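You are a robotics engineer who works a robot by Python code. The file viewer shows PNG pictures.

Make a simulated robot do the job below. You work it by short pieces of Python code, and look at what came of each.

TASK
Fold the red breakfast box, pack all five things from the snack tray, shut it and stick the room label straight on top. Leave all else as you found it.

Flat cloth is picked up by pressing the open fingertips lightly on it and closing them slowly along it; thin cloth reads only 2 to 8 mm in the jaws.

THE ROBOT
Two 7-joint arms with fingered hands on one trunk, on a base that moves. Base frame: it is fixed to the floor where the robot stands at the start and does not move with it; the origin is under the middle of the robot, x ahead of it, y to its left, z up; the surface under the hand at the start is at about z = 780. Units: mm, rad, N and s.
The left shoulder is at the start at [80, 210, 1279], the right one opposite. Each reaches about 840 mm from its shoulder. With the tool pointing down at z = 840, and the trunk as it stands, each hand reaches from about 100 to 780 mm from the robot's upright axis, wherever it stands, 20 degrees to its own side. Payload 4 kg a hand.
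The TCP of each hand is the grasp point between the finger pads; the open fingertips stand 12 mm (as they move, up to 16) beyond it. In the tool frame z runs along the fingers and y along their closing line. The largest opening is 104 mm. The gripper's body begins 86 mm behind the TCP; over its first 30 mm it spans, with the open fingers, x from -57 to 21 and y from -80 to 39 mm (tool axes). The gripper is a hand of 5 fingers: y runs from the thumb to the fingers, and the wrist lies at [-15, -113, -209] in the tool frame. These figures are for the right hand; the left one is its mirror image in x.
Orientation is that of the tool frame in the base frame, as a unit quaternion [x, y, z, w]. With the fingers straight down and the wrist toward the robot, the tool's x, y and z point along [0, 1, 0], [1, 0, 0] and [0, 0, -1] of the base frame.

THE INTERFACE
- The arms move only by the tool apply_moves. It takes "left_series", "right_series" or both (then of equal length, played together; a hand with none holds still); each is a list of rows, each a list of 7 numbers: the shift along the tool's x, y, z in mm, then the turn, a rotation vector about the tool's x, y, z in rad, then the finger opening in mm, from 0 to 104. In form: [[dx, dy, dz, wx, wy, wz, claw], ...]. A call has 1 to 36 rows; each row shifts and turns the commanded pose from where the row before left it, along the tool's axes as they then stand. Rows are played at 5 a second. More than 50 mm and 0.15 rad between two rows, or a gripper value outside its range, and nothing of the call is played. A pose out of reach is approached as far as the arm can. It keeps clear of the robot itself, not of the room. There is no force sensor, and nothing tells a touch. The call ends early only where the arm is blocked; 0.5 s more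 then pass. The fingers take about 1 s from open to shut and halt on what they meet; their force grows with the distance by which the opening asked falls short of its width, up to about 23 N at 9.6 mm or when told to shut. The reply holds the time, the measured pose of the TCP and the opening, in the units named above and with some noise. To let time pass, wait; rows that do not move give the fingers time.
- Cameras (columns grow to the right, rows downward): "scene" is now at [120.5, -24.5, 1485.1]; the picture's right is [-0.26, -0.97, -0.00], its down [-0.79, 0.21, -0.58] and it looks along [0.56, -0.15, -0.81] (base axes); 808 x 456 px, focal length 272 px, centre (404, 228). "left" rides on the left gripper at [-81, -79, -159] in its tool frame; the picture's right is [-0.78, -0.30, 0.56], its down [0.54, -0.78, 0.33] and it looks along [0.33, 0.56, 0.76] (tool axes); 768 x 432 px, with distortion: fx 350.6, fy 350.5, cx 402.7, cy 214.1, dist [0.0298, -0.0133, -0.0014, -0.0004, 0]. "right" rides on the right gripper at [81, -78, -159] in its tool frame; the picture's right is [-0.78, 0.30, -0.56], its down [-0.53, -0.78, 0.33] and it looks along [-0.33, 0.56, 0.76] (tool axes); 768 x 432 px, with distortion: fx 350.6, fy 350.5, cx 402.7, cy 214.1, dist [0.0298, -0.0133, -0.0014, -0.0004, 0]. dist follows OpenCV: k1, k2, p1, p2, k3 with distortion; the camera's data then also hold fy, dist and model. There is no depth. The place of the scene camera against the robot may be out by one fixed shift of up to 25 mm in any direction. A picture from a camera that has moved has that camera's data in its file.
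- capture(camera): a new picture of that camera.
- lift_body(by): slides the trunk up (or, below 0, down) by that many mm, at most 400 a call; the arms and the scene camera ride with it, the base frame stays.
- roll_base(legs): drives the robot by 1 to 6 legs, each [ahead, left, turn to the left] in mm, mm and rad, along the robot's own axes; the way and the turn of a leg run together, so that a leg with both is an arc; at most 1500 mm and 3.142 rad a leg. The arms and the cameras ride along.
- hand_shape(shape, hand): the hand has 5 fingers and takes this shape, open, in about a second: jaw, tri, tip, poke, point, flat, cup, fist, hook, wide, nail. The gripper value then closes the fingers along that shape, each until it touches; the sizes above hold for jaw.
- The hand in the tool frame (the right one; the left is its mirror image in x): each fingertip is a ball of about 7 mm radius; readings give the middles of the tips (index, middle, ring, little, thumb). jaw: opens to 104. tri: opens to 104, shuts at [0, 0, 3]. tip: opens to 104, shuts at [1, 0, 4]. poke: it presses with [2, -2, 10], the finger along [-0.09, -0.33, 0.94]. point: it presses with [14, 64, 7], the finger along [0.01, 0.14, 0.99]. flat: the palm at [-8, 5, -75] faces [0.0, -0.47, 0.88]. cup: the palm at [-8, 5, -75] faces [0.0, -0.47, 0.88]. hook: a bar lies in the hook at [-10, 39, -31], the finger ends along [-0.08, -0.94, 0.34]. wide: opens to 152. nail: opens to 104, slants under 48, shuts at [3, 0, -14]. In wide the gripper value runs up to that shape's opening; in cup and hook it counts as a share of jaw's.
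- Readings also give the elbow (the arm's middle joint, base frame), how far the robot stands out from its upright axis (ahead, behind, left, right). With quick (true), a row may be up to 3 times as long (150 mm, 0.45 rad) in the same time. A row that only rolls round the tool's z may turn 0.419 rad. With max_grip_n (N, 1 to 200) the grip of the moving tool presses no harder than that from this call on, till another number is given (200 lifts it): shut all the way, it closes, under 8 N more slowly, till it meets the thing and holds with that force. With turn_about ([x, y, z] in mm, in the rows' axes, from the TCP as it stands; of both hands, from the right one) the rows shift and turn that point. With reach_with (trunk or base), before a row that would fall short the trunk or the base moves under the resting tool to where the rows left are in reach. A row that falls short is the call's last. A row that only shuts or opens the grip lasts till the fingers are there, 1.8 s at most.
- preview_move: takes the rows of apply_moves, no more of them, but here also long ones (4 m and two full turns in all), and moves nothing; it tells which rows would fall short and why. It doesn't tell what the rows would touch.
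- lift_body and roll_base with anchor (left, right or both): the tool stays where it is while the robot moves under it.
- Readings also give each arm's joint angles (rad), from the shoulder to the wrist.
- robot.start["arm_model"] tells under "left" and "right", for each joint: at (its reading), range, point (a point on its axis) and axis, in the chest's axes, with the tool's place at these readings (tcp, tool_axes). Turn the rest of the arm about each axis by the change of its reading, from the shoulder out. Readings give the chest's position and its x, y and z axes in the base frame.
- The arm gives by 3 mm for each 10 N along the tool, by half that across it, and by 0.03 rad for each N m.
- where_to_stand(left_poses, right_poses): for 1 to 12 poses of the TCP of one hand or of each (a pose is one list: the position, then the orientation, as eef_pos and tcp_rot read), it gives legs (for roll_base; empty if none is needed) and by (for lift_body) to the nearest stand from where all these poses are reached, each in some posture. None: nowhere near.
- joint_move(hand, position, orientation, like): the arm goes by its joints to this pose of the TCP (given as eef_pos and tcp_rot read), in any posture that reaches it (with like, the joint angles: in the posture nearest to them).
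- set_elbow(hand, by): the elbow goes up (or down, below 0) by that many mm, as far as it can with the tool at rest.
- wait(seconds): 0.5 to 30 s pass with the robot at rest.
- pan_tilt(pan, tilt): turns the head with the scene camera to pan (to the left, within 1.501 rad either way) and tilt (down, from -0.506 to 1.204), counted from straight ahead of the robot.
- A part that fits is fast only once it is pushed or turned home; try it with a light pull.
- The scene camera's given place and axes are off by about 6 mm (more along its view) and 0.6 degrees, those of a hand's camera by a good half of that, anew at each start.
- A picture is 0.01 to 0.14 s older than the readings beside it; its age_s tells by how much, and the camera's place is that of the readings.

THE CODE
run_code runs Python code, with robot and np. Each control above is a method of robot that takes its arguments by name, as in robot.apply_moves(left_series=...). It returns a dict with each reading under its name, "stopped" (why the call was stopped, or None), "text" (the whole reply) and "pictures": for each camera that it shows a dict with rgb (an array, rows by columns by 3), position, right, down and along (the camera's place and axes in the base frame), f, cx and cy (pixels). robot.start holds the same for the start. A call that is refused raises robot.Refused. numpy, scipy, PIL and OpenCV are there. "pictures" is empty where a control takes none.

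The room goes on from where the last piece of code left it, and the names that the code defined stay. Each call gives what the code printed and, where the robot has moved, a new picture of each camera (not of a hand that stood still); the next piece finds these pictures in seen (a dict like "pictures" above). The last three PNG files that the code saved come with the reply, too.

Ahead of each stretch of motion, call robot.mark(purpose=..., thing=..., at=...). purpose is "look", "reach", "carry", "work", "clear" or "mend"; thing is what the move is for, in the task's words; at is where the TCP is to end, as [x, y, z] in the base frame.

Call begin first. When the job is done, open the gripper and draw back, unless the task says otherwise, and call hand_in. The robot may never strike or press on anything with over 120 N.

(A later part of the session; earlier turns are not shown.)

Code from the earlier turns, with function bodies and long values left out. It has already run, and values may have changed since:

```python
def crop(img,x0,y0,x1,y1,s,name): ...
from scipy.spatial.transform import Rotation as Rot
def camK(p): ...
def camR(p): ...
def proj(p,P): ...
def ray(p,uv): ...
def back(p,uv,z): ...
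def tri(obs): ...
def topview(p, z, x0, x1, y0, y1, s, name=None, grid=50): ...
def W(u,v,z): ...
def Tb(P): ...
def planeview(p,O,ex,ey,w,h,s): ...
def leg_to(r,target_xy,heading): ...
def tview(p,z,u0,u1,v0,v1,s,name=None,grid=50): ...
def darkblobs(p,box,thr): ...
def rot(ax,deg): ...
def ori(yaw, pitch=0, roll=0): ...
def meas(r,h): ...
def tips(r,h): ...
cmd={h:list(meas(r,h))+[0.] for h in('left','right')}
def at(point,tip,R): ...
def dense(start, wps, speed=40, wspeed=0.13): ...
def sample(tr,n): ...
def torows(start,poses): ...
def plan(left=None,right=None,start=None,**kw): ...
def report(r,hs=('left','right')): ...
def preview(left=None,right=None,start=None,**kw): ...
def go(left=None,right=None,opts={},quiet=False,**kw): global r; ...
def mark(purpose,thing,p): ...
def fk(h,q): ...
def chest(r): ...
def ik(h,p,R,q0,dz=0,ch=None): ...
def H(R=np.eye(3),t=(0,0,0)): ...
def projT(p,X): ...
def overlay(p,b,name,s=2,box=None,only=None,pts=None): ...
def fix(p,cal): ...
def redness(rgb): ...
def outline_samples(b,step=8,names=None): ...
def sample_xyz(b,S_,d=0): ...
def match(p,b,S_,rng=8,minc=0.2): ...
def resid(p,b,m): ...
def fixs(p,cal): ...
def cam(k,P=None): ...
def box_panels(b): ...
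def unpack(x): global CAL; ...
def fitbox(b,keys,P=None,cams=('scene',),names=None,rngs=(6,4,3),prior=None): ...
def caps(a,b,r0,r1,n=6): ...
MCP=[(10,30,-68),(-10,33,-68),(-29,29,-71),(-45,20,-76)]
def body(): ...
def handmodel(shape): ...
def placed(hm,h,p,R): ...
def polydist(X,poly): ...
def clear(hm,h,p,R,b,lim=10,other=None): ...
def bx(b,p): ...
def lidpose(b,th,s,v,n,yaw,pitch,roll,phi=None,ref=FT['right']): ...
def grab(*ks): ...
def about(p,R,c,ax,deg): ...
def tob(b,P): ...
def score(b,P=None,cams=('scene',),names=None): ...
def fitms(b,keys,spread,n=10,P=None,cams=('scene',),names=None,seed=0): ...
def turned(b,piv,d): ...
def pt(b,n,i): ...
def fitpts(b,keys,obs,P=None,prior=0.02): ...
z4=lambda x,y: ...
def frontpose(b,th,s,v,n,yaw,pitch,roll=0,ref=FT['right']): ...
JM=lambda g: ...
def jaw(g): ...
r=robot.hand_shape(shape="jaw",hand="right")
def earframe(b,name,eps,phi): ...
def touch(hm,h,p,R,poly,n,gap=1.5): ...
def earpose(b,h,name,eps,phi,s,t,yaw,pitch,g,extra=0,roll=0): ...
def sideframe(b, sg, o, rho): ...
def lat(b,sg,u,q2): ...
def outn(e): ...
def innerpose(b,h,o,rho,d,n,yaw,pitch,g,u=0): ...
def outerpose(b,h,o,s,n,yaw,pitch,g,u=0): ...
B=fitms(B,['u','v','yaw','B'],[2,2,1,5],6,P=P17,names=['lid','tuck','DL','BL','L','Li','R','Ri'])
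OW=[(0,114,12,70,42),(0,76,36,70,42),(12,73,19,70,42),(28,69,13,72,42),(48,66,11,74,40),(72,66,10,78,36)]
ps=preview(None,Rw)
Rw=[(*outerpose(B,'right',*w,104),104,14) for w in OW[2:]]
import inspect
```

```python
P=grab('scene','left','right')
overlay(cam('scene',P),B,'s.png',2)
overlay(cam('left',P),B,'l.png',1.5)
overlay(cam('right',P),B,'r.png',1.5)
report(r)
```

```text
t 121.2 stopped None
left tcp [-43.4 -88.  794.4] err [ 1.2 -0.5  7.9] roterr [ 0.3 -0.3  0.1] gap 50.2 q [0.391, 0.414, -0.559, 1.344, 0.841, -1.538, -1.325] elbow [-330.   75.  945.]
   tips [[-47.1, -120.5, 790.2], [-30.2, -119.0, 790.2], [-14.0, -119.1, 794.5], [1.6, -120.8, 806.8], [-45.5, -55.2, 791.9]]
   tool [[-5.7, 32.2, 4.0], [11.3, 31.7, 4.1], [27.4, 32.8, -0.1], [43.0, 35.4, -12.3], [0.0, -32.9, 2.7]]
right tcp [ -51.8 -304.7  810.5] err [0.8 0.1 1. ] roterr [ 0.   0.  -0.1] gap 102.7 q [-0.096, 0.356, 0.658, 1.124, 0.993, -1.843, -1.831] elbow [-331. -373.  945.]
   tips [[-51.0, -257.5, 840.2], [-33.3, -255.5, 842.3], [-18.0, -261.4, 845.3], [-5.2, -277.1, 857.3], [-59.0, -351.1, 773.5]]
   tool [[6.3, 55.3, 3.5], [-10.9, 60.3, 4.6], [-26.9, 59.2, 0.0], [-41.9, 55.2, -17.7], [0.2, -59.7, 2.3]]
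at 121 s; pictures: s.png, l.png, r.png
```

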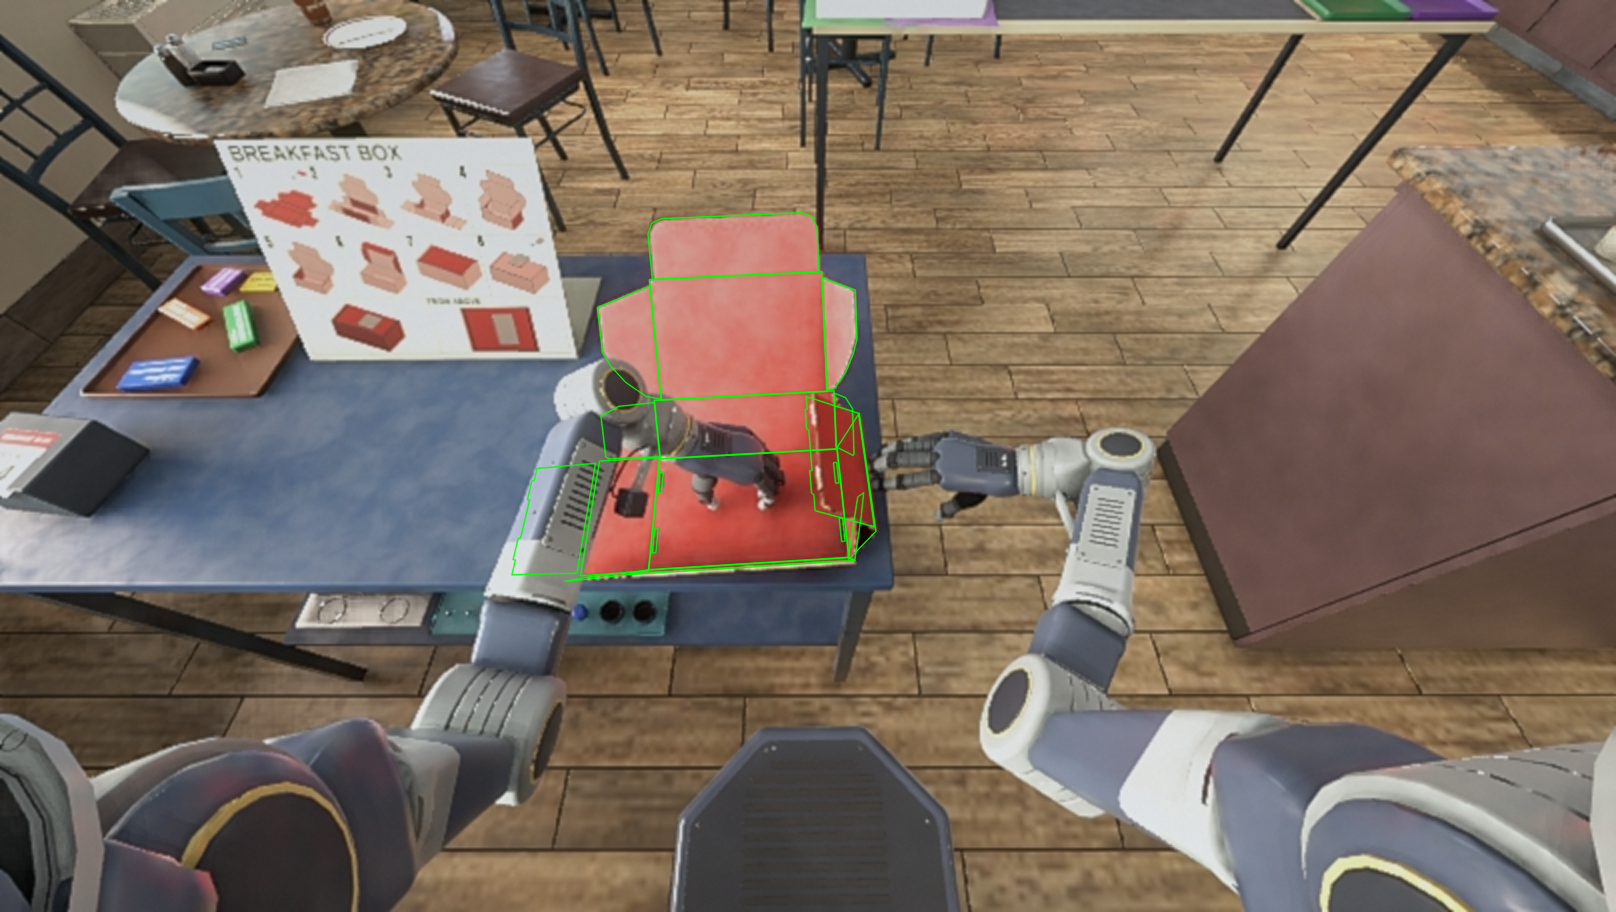

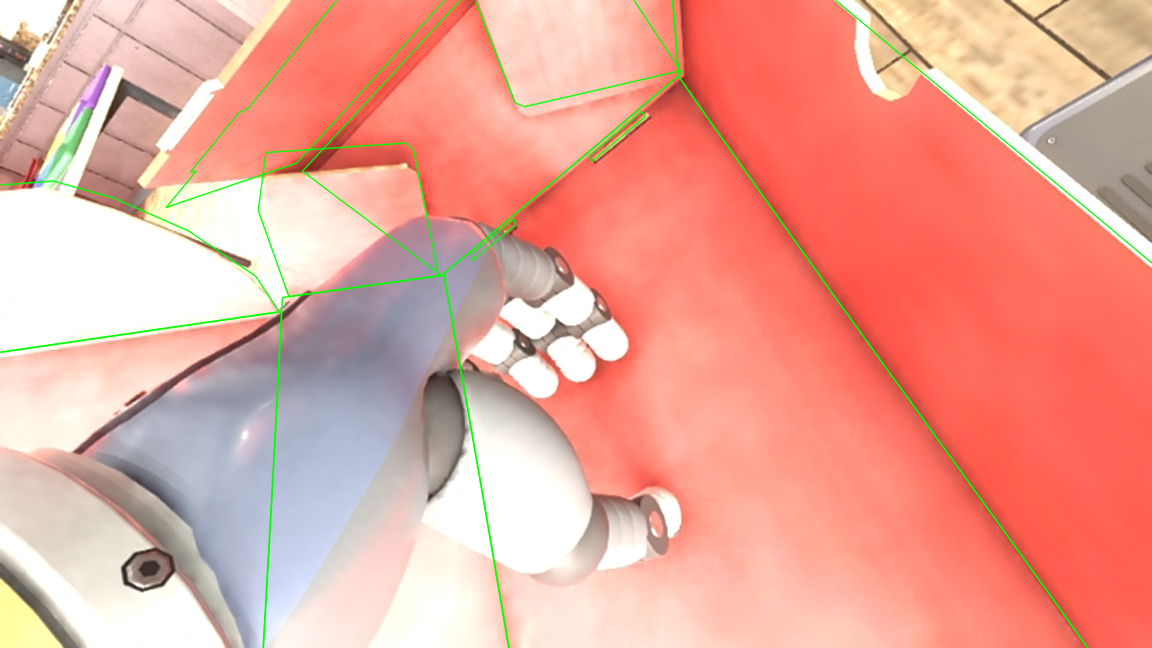

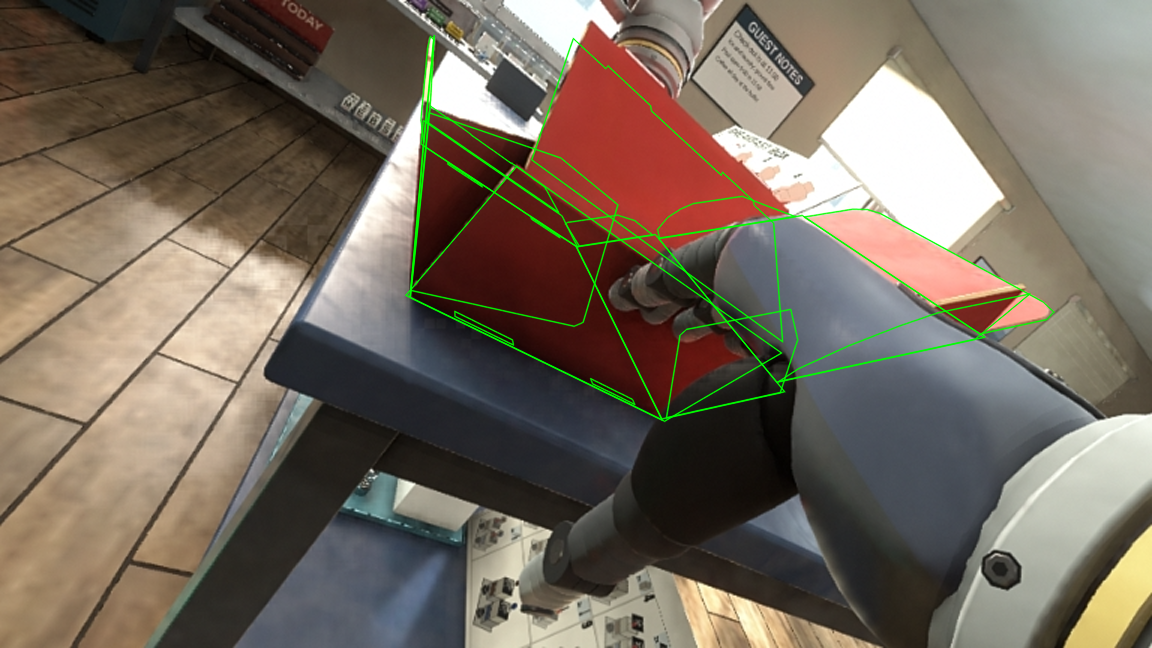

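```python
B=fitbox(B,['u','v','yaw','B','F'],P,('scene',),names=['lid','tuck','DL','F','L','Li','base'])
crop(P['scene']['rgb'],300,170,470,310,7,'s.png')
crop(P['left']['rgb'],0,0,480,260,3,'l.png')
print(MCP)
```

```text
{'u': -46.7, 'v': -110.6, 'yaw': 4.1, 'B': 45.3, 'F': 68.9} [(237, np.float64(0.55))]
[(10, 30, -68), (-10, 33, -68), (-29, 29, -71), (-45, 20, -76)]
at 121 s; pictures: s.png, l.png
```

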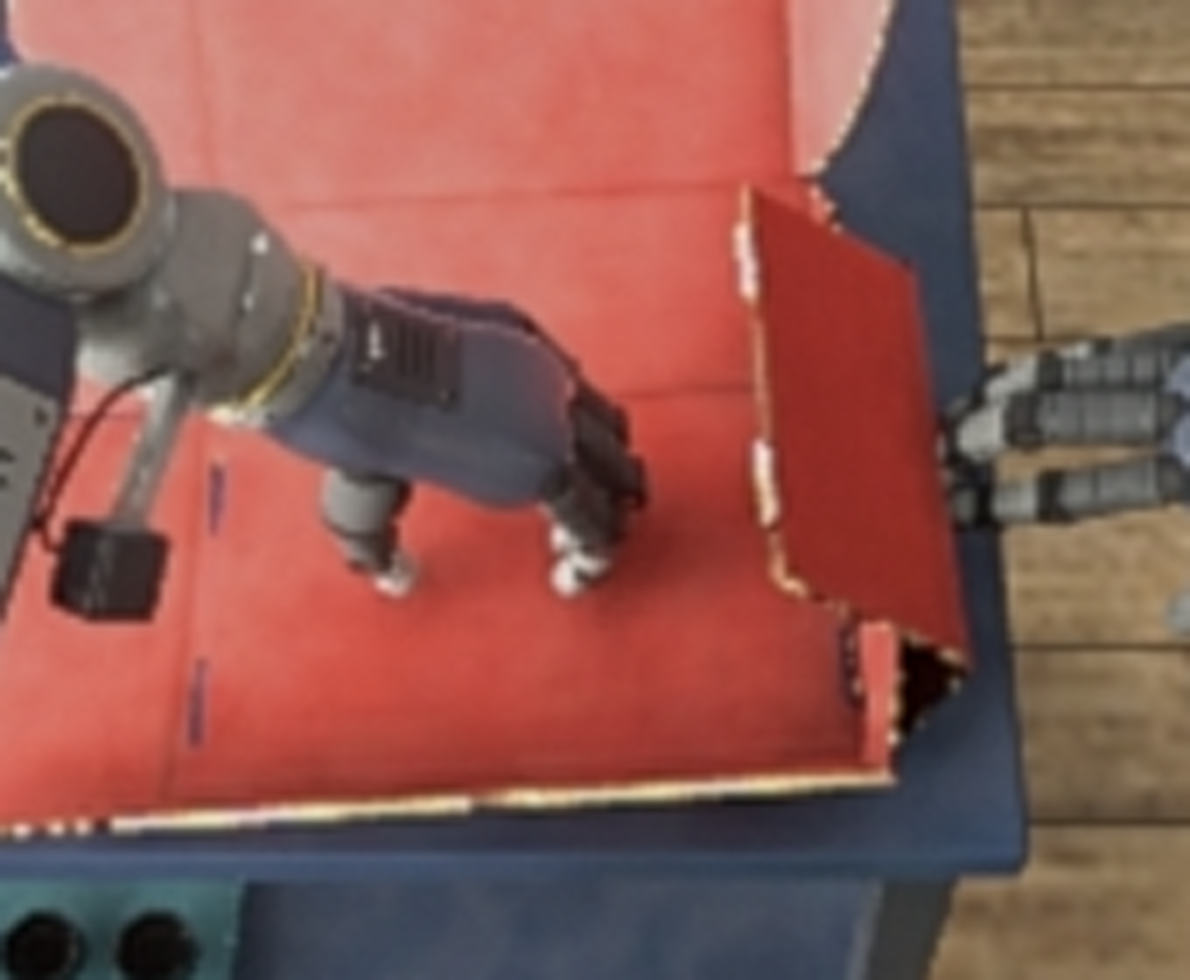

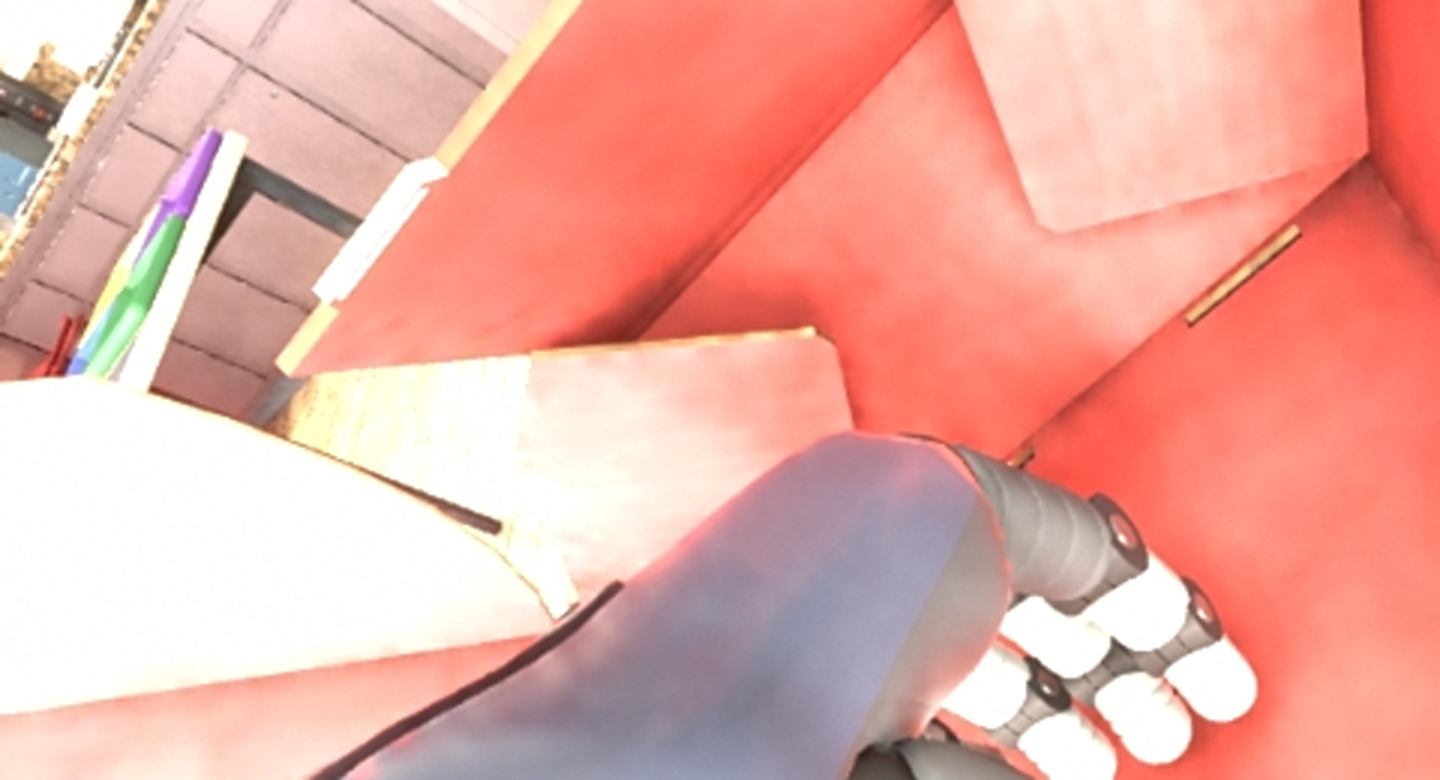

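```python
overlay(cam('scene',P),B,'s.png',6,box=(240,90,470,310))
b2=fitbox(dict(B,v=-104),['u','v','yaw','B','F','R','Ri','FR','BR'],P,('scene','left','right'))
overlay(cam('scene',P),b2,'s2.png',6,box=(240,90,470,310))
overlay(cam('left',P),b2,'l.png',1.5)
```

```text
{'u': -45.4, 'v': -101.1, 'yaw': 3.6, 'B': 42.1, 'F': 67.4, 'R': 68.9, 'Ri': 75.8, 'FR': 79.1, 'BR': 68.6} [(368, np.float64(0.66)), (63, np.float64(0.92)), (350, np.float64(1.0))]
at 121 s; pictures: s.png, s2.png, l.png
```

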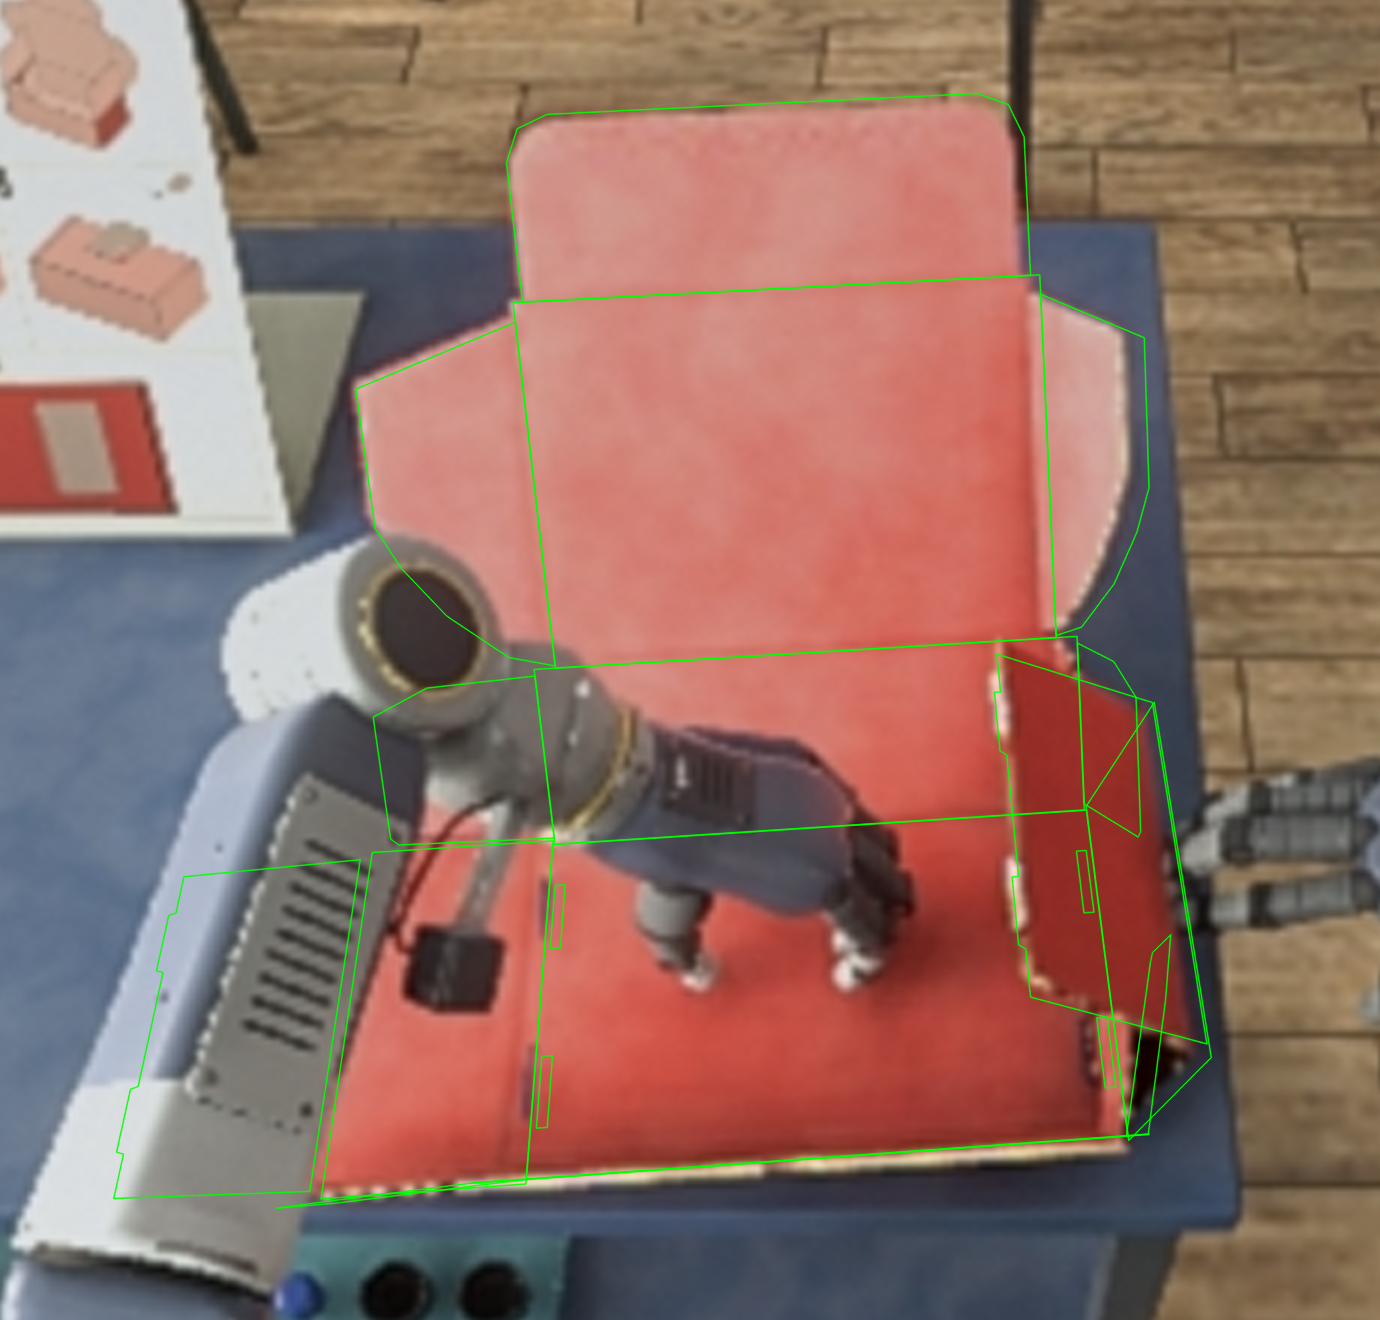

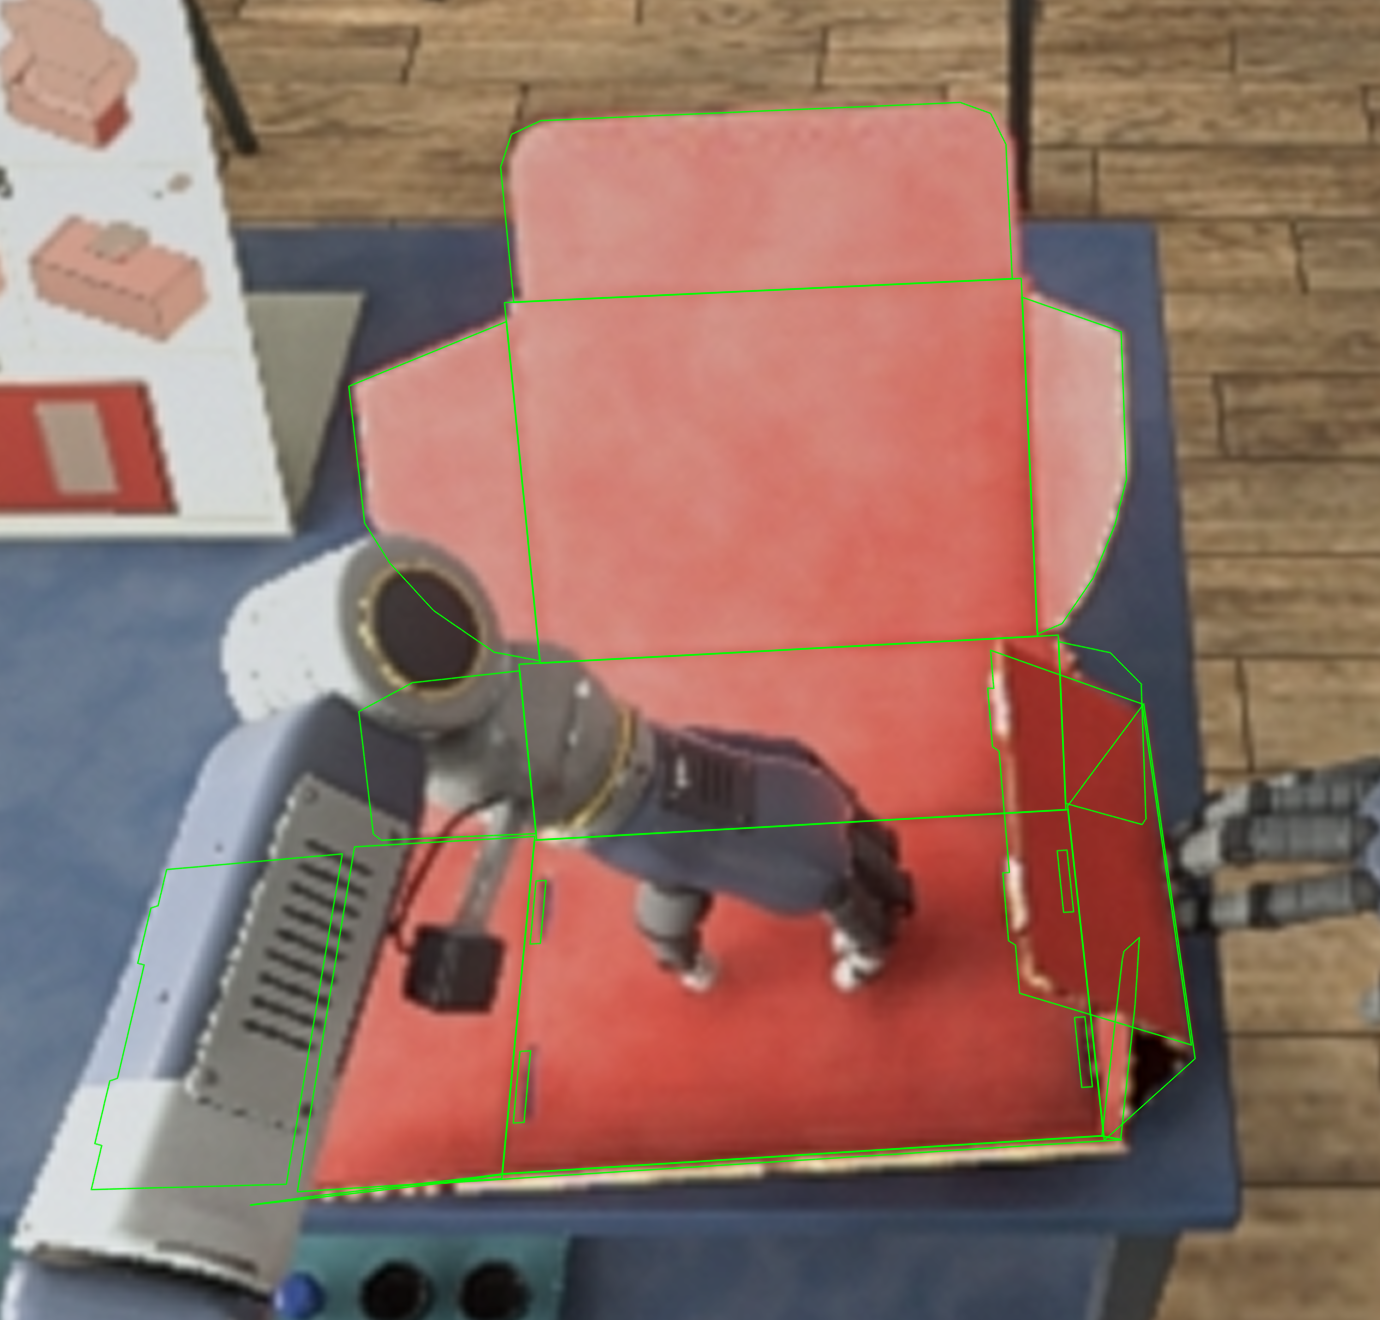

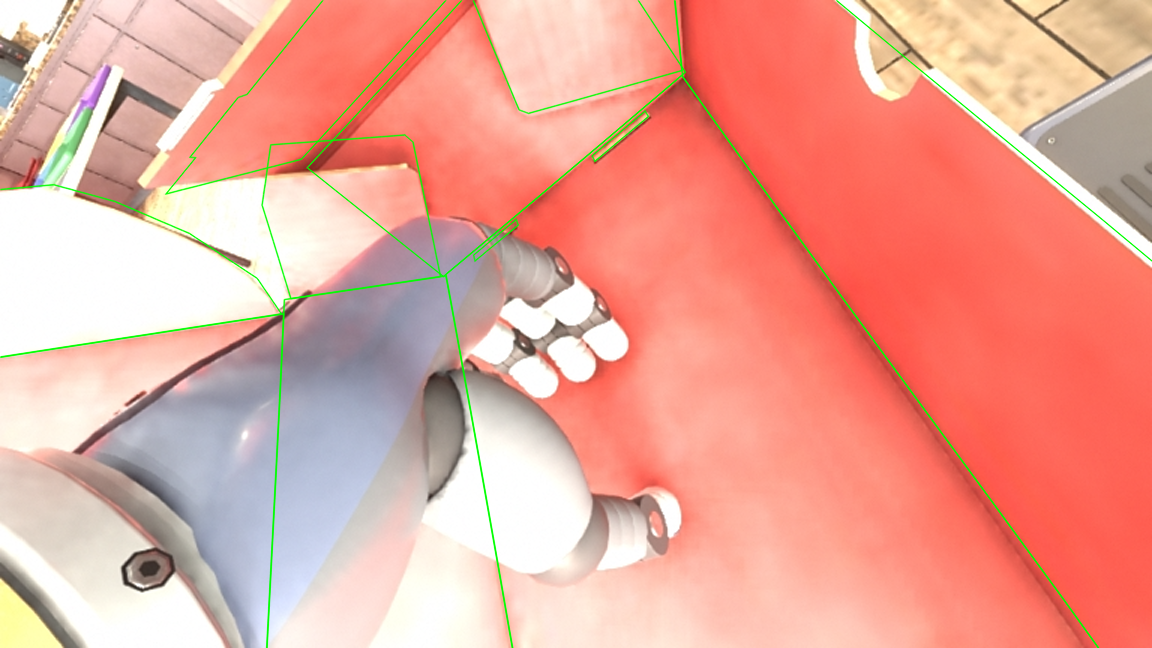

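```python
B.update(u=-45,v=-103.5,yaw=3.6,B=43,F=66,R=70,Ri=72,FR=80,BR=88)
JMC={}
def jm(g):
    g=round(g)
    if g not in JMC: JMC[g]=JM(g)
    return JMC[g]
def clamp_pose(b,ut,vt,yaw,pitch,roll,g,z=9.2,h='left'):
    R=ori(b['yaw']+yaw,pitch,roll);ref=jaw(g)[4]
    return at(bx(b,(ut,vt,z)),ref,R),R
def dists(hm,h,p,R,PP,names):
    S_=placed(hm,h,p,R);return {n:polydist(S_[:,:3],PP[n])-S_[:,3]-1.5 for n in names},S_
b0=dict(B,u=0,v=0,yaw=0,z=0,BL=0)
res=[]
PP=box_panels(dict(b0,B=91,F=80))
import itertools,time
t0=time.time()
for yaw,pitch,roll,g in itertools.product((-30,-20,-10,0,10,20),(10,20,30,40),(0,-15,-30,-45),(50,60,70,80)):
    for vt in (135,150,165,180,195):
        hm=jm(g)
        # slide thumb in u till the fingers touch the back of the ear
        p,R=clamp_pose(b0,70,vt,yaw,pitch,roll,g)
        S_=placed(hm,'left',p,R)
        best=None
        for du in np.arange(0,-100,-2.):
            d=np.minimum(polydist(S_[:,:3]+[du,0,0],PP['BL']),polydist(S_[:,:3]+[du,0,0],PP['B']))-S_[:,3]-1.5
            m=np.array([n in('index','middle','ring','little') for n in hm[0]])
            if d[m].min()<0.5: best=du;i=np.where(m)[0][d[m].argmin()];break
        if best is None: continue
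        c=S_[i,:3]+[best,0,0]
        if c[0]<86 or best==0: continue
        S2=S_[:,:3]+[best,0,0]
        cl=min((polydist(S2,PP[n])-S_[:,3]-1.5).min() for n in('DL','lid','F','FL'))
        nt=np.array([n!='thumb' for n in hm[0]])
        cl=min(cl,(S2[nt,2]-S_[nt,3]).min()-2)
        res.append((round(cl,1),yaw,pitch,roll,g,70+best,vt,hm[0][i],c.round().tolist()))
print(time.time()-t0,len(res))
res=[x for x in res if x[0]>7]
res.sort(key=lambda x:(x[8][1]-122)/min(x[8][2],75))
for x in res[:40]:print(x)
```

```text
61.319409132003784 1439
(np.float64(9.8), -30, 30, -30, 70, np.float64(16.0), 165, 'index', [88.0, 141.0, 48.0])
(np.float64(7.5), -30, 40, -30, 80, np.float64(16.0), 165, 'index', [90.0, 159.0, 78.0])
(np.float64(13.3), -30, 30, -30, 60, np.float64(26.0), 165, 'index', [89.0, 144.0, 44.0])
(np.float64(10.3), -20, 40, -30, 60, np.float64(30.0), 150, 'index', [89.0, 160.0, 75.0])
(np.float64(8.1), -30, 30, 0, 50, np.float64(44.0), 195, 'index', [89.0, 160.0, 74.0])
(np.float64(7.9), -20, 40, -30, 70, np.float64(24.0), 150, 'index', [89.0, 161.0, 80.0])
(np.float64(8.2), -30, 20, -30, 70, np.float64(18.0), 165, 'index', [89.0, 162.0, 83.0])
(np.float64(13.2), -20, 40, -30, 50, np.float64(38.0), 150, 'index', [90.0, 163.0, 77.0])
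(np.float64(10.5), -30, 40, -30, 70, np.float64(22.0), 165, 'index', [88.0, 164.0, 80.0])
(np.float64(7.7), -10, 20, -15, 70, np.float64(14.0), 165, 'index', [87.0, 164.0, 84.0])
(np.float64(14.7), -30, 40, -30, 60, np.float64(30.0), 165, 'index', [90.0, 165.0, 75.0])
(np.float64(8.3), -10, 30, -15, 60, np.float64(26.0), 165, 'index', [90.0, 165.0, 79.0])
(np.float64(7.2), -30, 40, 0, 50, np.float64(54.0), 195, 'index', [90.0, 166.0, 75.0])
(np.float64(10.6), -30, 40, -15, 50, np.float64(44.0), 180, 'index', [89.0, 166.0, 75.0])
(np.float64(10.1), -20, 20, -15, 70, np.float64(16.0), 180, 'index', [87.0, 166.0, 84.0])
(np.float64(7.7), -20, 20, -30, 50, np.float64(36.0), 150, 'index', [88.0, 166.0, 85.0])
(np.float64(8.0), -20, 30, 0, 60, np.float64(32.0), 195, 'index', [88.0, 166.0, 79.0])
(np.float64(8.4), -20, 30, -15, 70, np.float64(20.0), 180, 'index', [89.0, 166.0, 75.0])
(np.float64(14.7), -20, 30, -30, 80, np.float64(8.0), 165, 'index', [90.0, 166.0, 74.0])
(np.float64(12.8), -10, 30, -30, 80, np.float64(8.0), 150, 'index', [89.0, 166.0, 74.0])
(np.float64(8.0), -30, 30, -15, 80, np.float64(16.0), 195, 'index', [88.0, 167.0, 80.0])
(np.float64(9.0), -10, 40, -15, 50, np.float64(42.0), 165, 'index', [89.0, 167.0, 75.0])
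(np.float64(16.3), -30, 30, -30, 80, np.float64(8.0), 180, 'index', [89.0, 167.0, 74.0])
(np.float64(7.6), -30, 10, -15, 80, np.float64(18.0), 195, 'index', [87.0, 168.0, 85.0])
(np.float64(8.1), -20, 10, -15, 60, np.float64(26.0), 180, 'index', [88.0, 168.0, 83.0])
(np.float64(14.4), -10, 30, -30, 70, np.float64(16.0), 150, 'index', [89.0, 168.0, 78.0])
(np.float64(12.7), -30, 20, -15, 70, np.float64(20.0), 195, 'index', [88.0, 169.0, 84.0])
(np.float64(12.2), -30, 30, -15, 70, np.float64(24.0), 195, 'index', [90.0, 169.0, 75.0])
(np.float64(11.7), -20, 30, -15, 60, np.float64(26.0), 180, 'index', [89.0, 167.0, 71.0])
(np.float64(11.2), -20, 30, 0, 50, np.float64(40.0), 195, 'index', [91.0, 169.0, 74.0])
(np.float64(9.7), -30, 10, -15, 70, np.float64(24.0), 195, 'index', [88.0, 170.0, 84.0])
(np.float64(8.3), -30, 40, -15, 80, np.float64(22.0), 195, 'index', [88.0, 170.0, 77.0])
(np.float64(16.9), -20, 30, -30, 70, np.float64(14.0), 165, 'index', [89.0, 170.0, 78.0])
(np.float64(8.0), -20, 40, -15, 70, np.float64(28.0), 180, 'index', [89.0, 170.0, 78.0])
(np.float64(8.9), -10, 40, -30, 60, np.float64(34.0), 150, 'index', [90.0, 170.0, 75.0])
(np.float64(9.6), -10, 40, -30, 80, np.float64(18.0), 150, 'index', [89.0, 170.0, 78.0])
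(np.float64(7.2), 0, 10, 0, 50, np.float64(32.0), 180, 'index', [89.0, 170.0, 82.0])
(np.float64(18.1), -30, 40, -30, 50, np.float64(38.0), 165, 'index', [89.0, 153.0, 48.0])
(np.float64(8.1), -30, 20, -30, 50, np.float64(34.0), 165, 'index', [88.0, 171.0, 85.0])
(np.float64(7.4), 10, 10, -15, 60, np.float64(28.0), 150, 'index', [88.0, 171.0, 83.0])
at 121 s; pictures: none, as the robot has not moved
```

```python
from scipy.optimize import minimize
def FM(hm): return np.array([n in('index','middle','ring','little') for n in hm[0]])
def clamp_eval(b,phi,ut,vt,x):
    yaw,pitch,roll,g=x;g=float(np.clip(g,20,104));hm=JM(g);PP=box_panels(dict(b,B=phi))
    p,R=clamp_pose(b,ut,vt,yaw,pitch,roll,g);D,S_=dists(hm,'left',p,R,PP,('BL','B','DL','lid','F','FL'))
    m=FM(hm);dB=np.minimum(D['BL'],D['B'])
    q=tob(b,S_[:,:3]);sd=(q[:,0]-81.4)*np.sin(np.radians(phi))-q[:,2]*np.cos(np.radians(phi))
    i=np.where(m)[0][dB[m].argmin()]
    nt=np.array([n!='thumb' for n in hm[0]])
    cl=min(min(D[n].min() for n in('DL','lid','F','FL')),(q[nt,2]-S_[nt,3]).min()-1.5,dB[~m].min())
    it=[k for k,n in enumerate(hm[0]) if n=='index'][-1]
    return dB[i],sd[i],cl,q[i],sd[it],q[it],hm[0][i]
def solve_clamp(b,phi,ut,vt,x0,gap=0):
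    def f(x):
        d,sd,cl,qq,sdt,qt,_=clamp_eval(b,phi,ut,vt,x)
        return (d-gap)**2+max(0,7+gap-sd)**2+max(0,9+gap-sdt)**2+0.3*max(0,16-cl)**2+0.002*((x-x0)**2).sum()+max(0,x[3]-104)**2+0.002*(qq[1]-130)**2
    s=minimize(f,x0,method='Nelder-Mead',options=dict(xatol=.3,fatol=.05,initial_simplex=np.vstack([x0]+[x0+np.eye(4)[k]*[6,-6,-6,-6][k] for k in range(4)])))
    return s.x,s.fun
for ut,vt in((35,165),(42,175),(42,190)):
    x=np.array([-25,0,-30,104.]);print(ut,vt)
    for phi,gap in((43,4),(55,0),(67,0),(79,0),(91,0)):
        x,fv=solve_clamp(dict(b0,F=80),phi,ut,vt,x,gap);e=clamp_eval(dict(b0,F=80),phi,ut,vt,x)
        print(' ',phi,x.round(),round(fv,1),'d %.1f sd %.1f cl %.1f'%e[:3],e[3].round(),e[5].round(),e[6])
        x=x+[0,6,0,-10]
```

```text
35 165
  43 [-14.  21. -41. 104.] 22.5 d 1.3 sd 7.7 cl 14.8 [147. 165.  51.] [149. 160.  45.] index
  55 [-18.  25. -39.  92.] 2.9 d -0.0 sd 8.7 cl 15.4 [134. 167.  60.] [135. 156.  47.] index
  67 [-23.  28. -38.  79.] 3.1 d -0.0 sd 9.5 cl 15.7 [121. 169.  68.] [120. 154.  48.] index
  79 [-20.  30. -29.  64.] 3.3 d -0.1 sd 9.4 cl 15.8 [106. 169.  76.] [105. 154.  46.] index
  91 [-28.  38. -29.  53.] 1.3 d 0.2 sd 8.7 cl 15.9 [ 89. 153.  48.] [ 89. 153.  48.] index
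42 175
  43 [ -5.  13. -22.  97.] 5.7 d 4.1 sd 10.7 cl 15.1 [150. 175.  49.] [151. 169.  33.] index
  55 [ -8.  16. -22.  78.] 4.1 d -0.0 sd 9.6 cl 15.8 [134. 174.  58.] [132. 166.  34.] index
  67 [-12.  19. -18.  64.] 3.3 d -0.0 sd 10.1 cl 15.7 [121. 170.  67.] [116. 161.  34.] index
  79 [-4. 26. -9. 53.] 4.1 d 0.1 sd 10.2 cl 15.9 [106. 174.  72.] [104. 170.  38.] index
  91 [ -5.  33. -11.  41.] 4.2 d -0.0 sd 10.1 cl 16.1 [ 90. 176.  73.] [ 90. 171.  40.] index
42 190
  43 [-24.  20. -39. 101.] 4.3 d 4.2 sd 10.6 cl 15.3 [150. 169.  49.] [150. 163.  43.] index
  55 [-27.  23. -33.  86.] 3.5 d 0.1 sd 9.1 cl 15.6 [134. 171.  59.] [132. 162.  45.] index
  67 [-38.  26. -35.  71.] 3.1 d 0.1 sd 9.8 cl 15.6 [119. 167.  64.] [113. 155.  43.] index
  79 [-41.  29. -27.  60.] 1.5 d 0.3 sd 8.7 cl 15.8 [ 99. 155.  43.] [ 99. 155.  43.] index
  91 [-51.  31. -26.  57.] 1.1 d 0.3 sd 8.8 cl 15.9 [ 89. 148.  45.] [ 89. 148.  45.] index
at 121 s; pictures: none, as the robot has not moved
```

```python
def pathcheck(h,wps,bs,start=None,lim=8,other=None,n=4,hm=None):
    p0,R0_,g0=(start or cmd[h])[:3];q=np.array(r[h+'_joint angles'])
    for k,(w,b) in enumerate(zip(wps,bs)):
        p1,R1,g1=w[:3];rv=Rot.from_matrix(R1@R0_.T).as_rotvec()
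        for t in np.linspace(0,1,n+1)[1:]:
            p=p0+(p1-p0)*t;R=Rot.from_rotvec(rv*t).as_matrix()@R0_;g=g0+(g1-g0)*t
            c=clear(hm or jm(g),h,p,R,b,lim,other)
            if t==1:
                q,e,el=ik(h,p,R,q);print(k,p.round(),round(g),c,'ik %.1f'%e,q.round(2))
            elif c: print('   ',k,round(t,2),c)
        p0,R0_,g0=p1,R1,g1
def fpush(b,th,s,v,n,yaw,pitch,g):
    return (*frontpose(b,th,s,v,n,yaw,pitch,0,jaw(g)[2]),g)
other=placed(jm(50),'left',*meas(r,'left'))
Bq=dict(B,R=42)
pa,Ra=outerpose(B,'right',42,70,22,70,32,85,u=-85)
wps=[(pa,Ra,85),
     (*at(bx(B,(-135,-150,60)),jaw(70)[2],ori(B['yaw']+55,28))[None],ori(B['yaw']+55,28),70),
     fpush(B,64,62,-92,-15,45,28,65),
     fpush(B,78,62,-92,-8.5,45,28,65),
     fpush(B,91,62,-92,-8.5,45,28,65)]
pathcheck('right',wps,[Bq,Bq,Bq,dict(Bq,F=78),dict(Bq,F=91,FR=88)],other=other)
```

```text
0 0.25 ['ring/R 4', 'middle/Ri -9']
    0 0.5 ['ring/R -8', 'index/Ri -9']
    0 0.75 ['index/R -7', 'middle/Ri -7']
0 [-141. -339.  789.] 85 ['middle/R 3', 'middle/Ri 5'] ik 0.0 [-0.1   0.    0.66  1.43  1.16 -1.77 -1.81]
    1 0.25 ['ring/R -3', 'ring/Ri 0']
    1 0.5 ['little/R 3', 'little/Ri 5']
1 [-214. -280.  821.] 70 [] ik 0.0 [ 0.08 -0.54  0.22  1.94  1.28 -1.26 -1.61]
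    2 0.5 ['ring/F 6', 'ring/FR 7']
    2 0.75 ['little/F -1', 'little/FR -0']
2 [-205. -212.  811.] 65 ['little/F -3', 'little/FR 5'] ik 0.0 [ 0.17 -0.66 -0.15  1.95  1.13 -0.82 -1.54]
    3 0.5 ['little/F 4']
    3 0.75 ['little/F -2', 'little/FR 6']
3 [-186. -210.  821.] 65 ['little/F -7', 'little/FR 5'] ik 0.0 [ 0.18 -0.6  -0.18  1.96  1.06 -0.85 -1.44]
    4 0.25 ['little/F 7']
    4 0.5 ['little/F 3']
    4 0.75 ['little/F -0']
4 [-172. -209.  824.] 65 ['little/F -4', 'little/FR 7'] ik 0.0 [ 0.19 -0.54 -0.2   1.95  1.02 -0.86 -1.39]
at 121 s; pictures: none, as the robot has not moved
```

```python
def fpush(b,th,s,v,gap,yaw,pitch,g):
    p,R=frontpose(b,th,s,v,-9,yaw,pitch,0,jaw(g)[3]);t=np.radians(th)
    n=rot('z',b['yaw'])@np.array([-1,0,0.]);p=touch(jm(g),'right',p,R,box_panels(dict(b,F=th))['F'],n)
    return p+n*gap,R,g
pa,Ra=outerpose(B,'right',42,70,24,72,30,85,u=-70)
Rb=ori(B['yaw']+62,28)
wps=[(pa,Ra,85),
     (at(bx(B,(-140,-165,52)),jaw(70)[3],Rb),Rb,70),
     fpush(B,64,60,-102,7,58,28,65),
     fpush(B,78,60,-102,0,58,28,65),
     fpush(B,91.5,60,-102,0,58,28,65)]
pathcheck('right',wps,[Bq,Bq,Bq,dict(Bq,F=78),dict(Bq,F=91,FR=88)],other=other)
for w in wps: print(tob(B,w[0]+jaw(w[2])@w[1].T).round().tolist())
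```

```text
0 0.25 ['ring/R 4', 'middle/Ri -9']
    0 0.5 ['middle/R -8', 'index/Ri -9']
    0 0.75 ['index/R -9', 'index/Ri -8']
0 [-125. -341.  789.] 85 ['index/R 1', 'middle/Ri 3'] ik 0.0 [-0.1   0.08  0.68  1.39  1.07 -1.81 -1.81]
    1 0.25 ['ring/R -2', 'ring/Ri -3']
    1 0.5 ['little/R 2', 'little/Ri 6']
1 [-225. -286.  799.] 70 [] ik 0.0 [ 0.05 -0.48  0.28  1.83  1.29 -1.39 -1.71]
2 [-219. -217.  798.] 65 [] ik 0.0 [ 0.06 -0.55 -0.01  1.87  1.2  -1.07 -1.62]
    3 0.75 ['little/F 7']
3 [-193. -215.  805.] 65 ['little/F 0'] ik 0.0 [ 0.06 -0.46 -0.02  1.85  1.16 -1.08 -1.54]
    4 0.5 ['little/F 8']
    4 0.75 ['little/F 4']
4 [-177. -214.  809.] 65 ['little/F -1'] ik 0.0 [ 0.06 -0.4  -0.02  1.84  1.14 -1.09 -1.5 ]
[[-86.0, -188.0, 30.0], [-70.0, -193.0, 29.0], [-54.0, -199.0, 33.0], [-43.0, -214.0, 47.0], [-108.0, -273.0, -19.0]]
[[-178.0, -134.0, 34.0], [-163.0, -141.0, 34.0], [-149.0, -150.0, 38.0], [-140.0, -165.0, 52.0], [-209.0, -203.0, -5.0]]
[[-166.0, -68.0, 33.0], [-151.0, -77.0, 32.0], [-138.0, -87.0, 36.0], [-130.0, -102.0, 50.0], [-199.0, -132.0, -4.0]]
[[-140.0, -68.0, 39.0], [-126.0, -77.0, 39.0], [-112.0, -87.0, 43.0], [-104.0, -102.0, 57.0], [-173.0, -132.0, 3.0]]
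[[-124.0, -68.0, 43.0], [-110.0, -77.0, 42.0], [-96.0, -87.0, 46.0], [-88.0, -102.0, 60.0], [-157.0, -132.0, 6.0]]
at 121 s; pictures: none, as the robot has not moved
```

```python
pa,Ra=outerpose(B,'right',42,70,26,72,30,85,u=-85)
wps=[(pa,Ra,85,32),
     (at(bx(B,(-140,-178,52)),jaw(70)[3],Rb),Rb,70,40),
     (*fpush(B,64,60,-102,7,58,28,65),35),
     (*fpush(B,78,60,-102,0,58,28,65),14),
     (*fpush(B,91,60,-102,0,58,28,65),10)]
mark('work','front wall of the red breakfast box',wps[-1][0])
go(right=wps)
P=grab('left')
B.update(R=42,F=91,FR=88)
overlay(cam('scene',P),B,'s.png',5,box=(240,90,500,340))
overlay(cam('left',P),B,'l.png',1.5)
overlay(cam('right',P),B,'r.png',1.5)
```

```text
rows 12
t 124.1 stopped None
right tcp [-178.8 -213.4  810.5] err [-1.7  1.   2. ] roterr [0.  0.1 0.3] gap 65.3 q [-0.133, -0.414, 0.087, 1.85, 1.173, -1.023, -1.454] elbow [-557. -412.  961.]
   tips [[-167.1, -178.3, 825.1], [-152.2, -185.8, 825.5], [-138.0, -194.0, 828.2], [-129.5, -205.3, 839.3], [-194.8, -243.1, 789.8]]
   tool [[6.2, 39.1, 4.2], [-10.5, 39.6, 4.1], [-26.8, 40.5, 1.4], [-39.6, 40.4, -11.2], [0.0, -39.5, 2.5]]
at 124 s; pictures: scene, right, s.png, l.png, r.png
```

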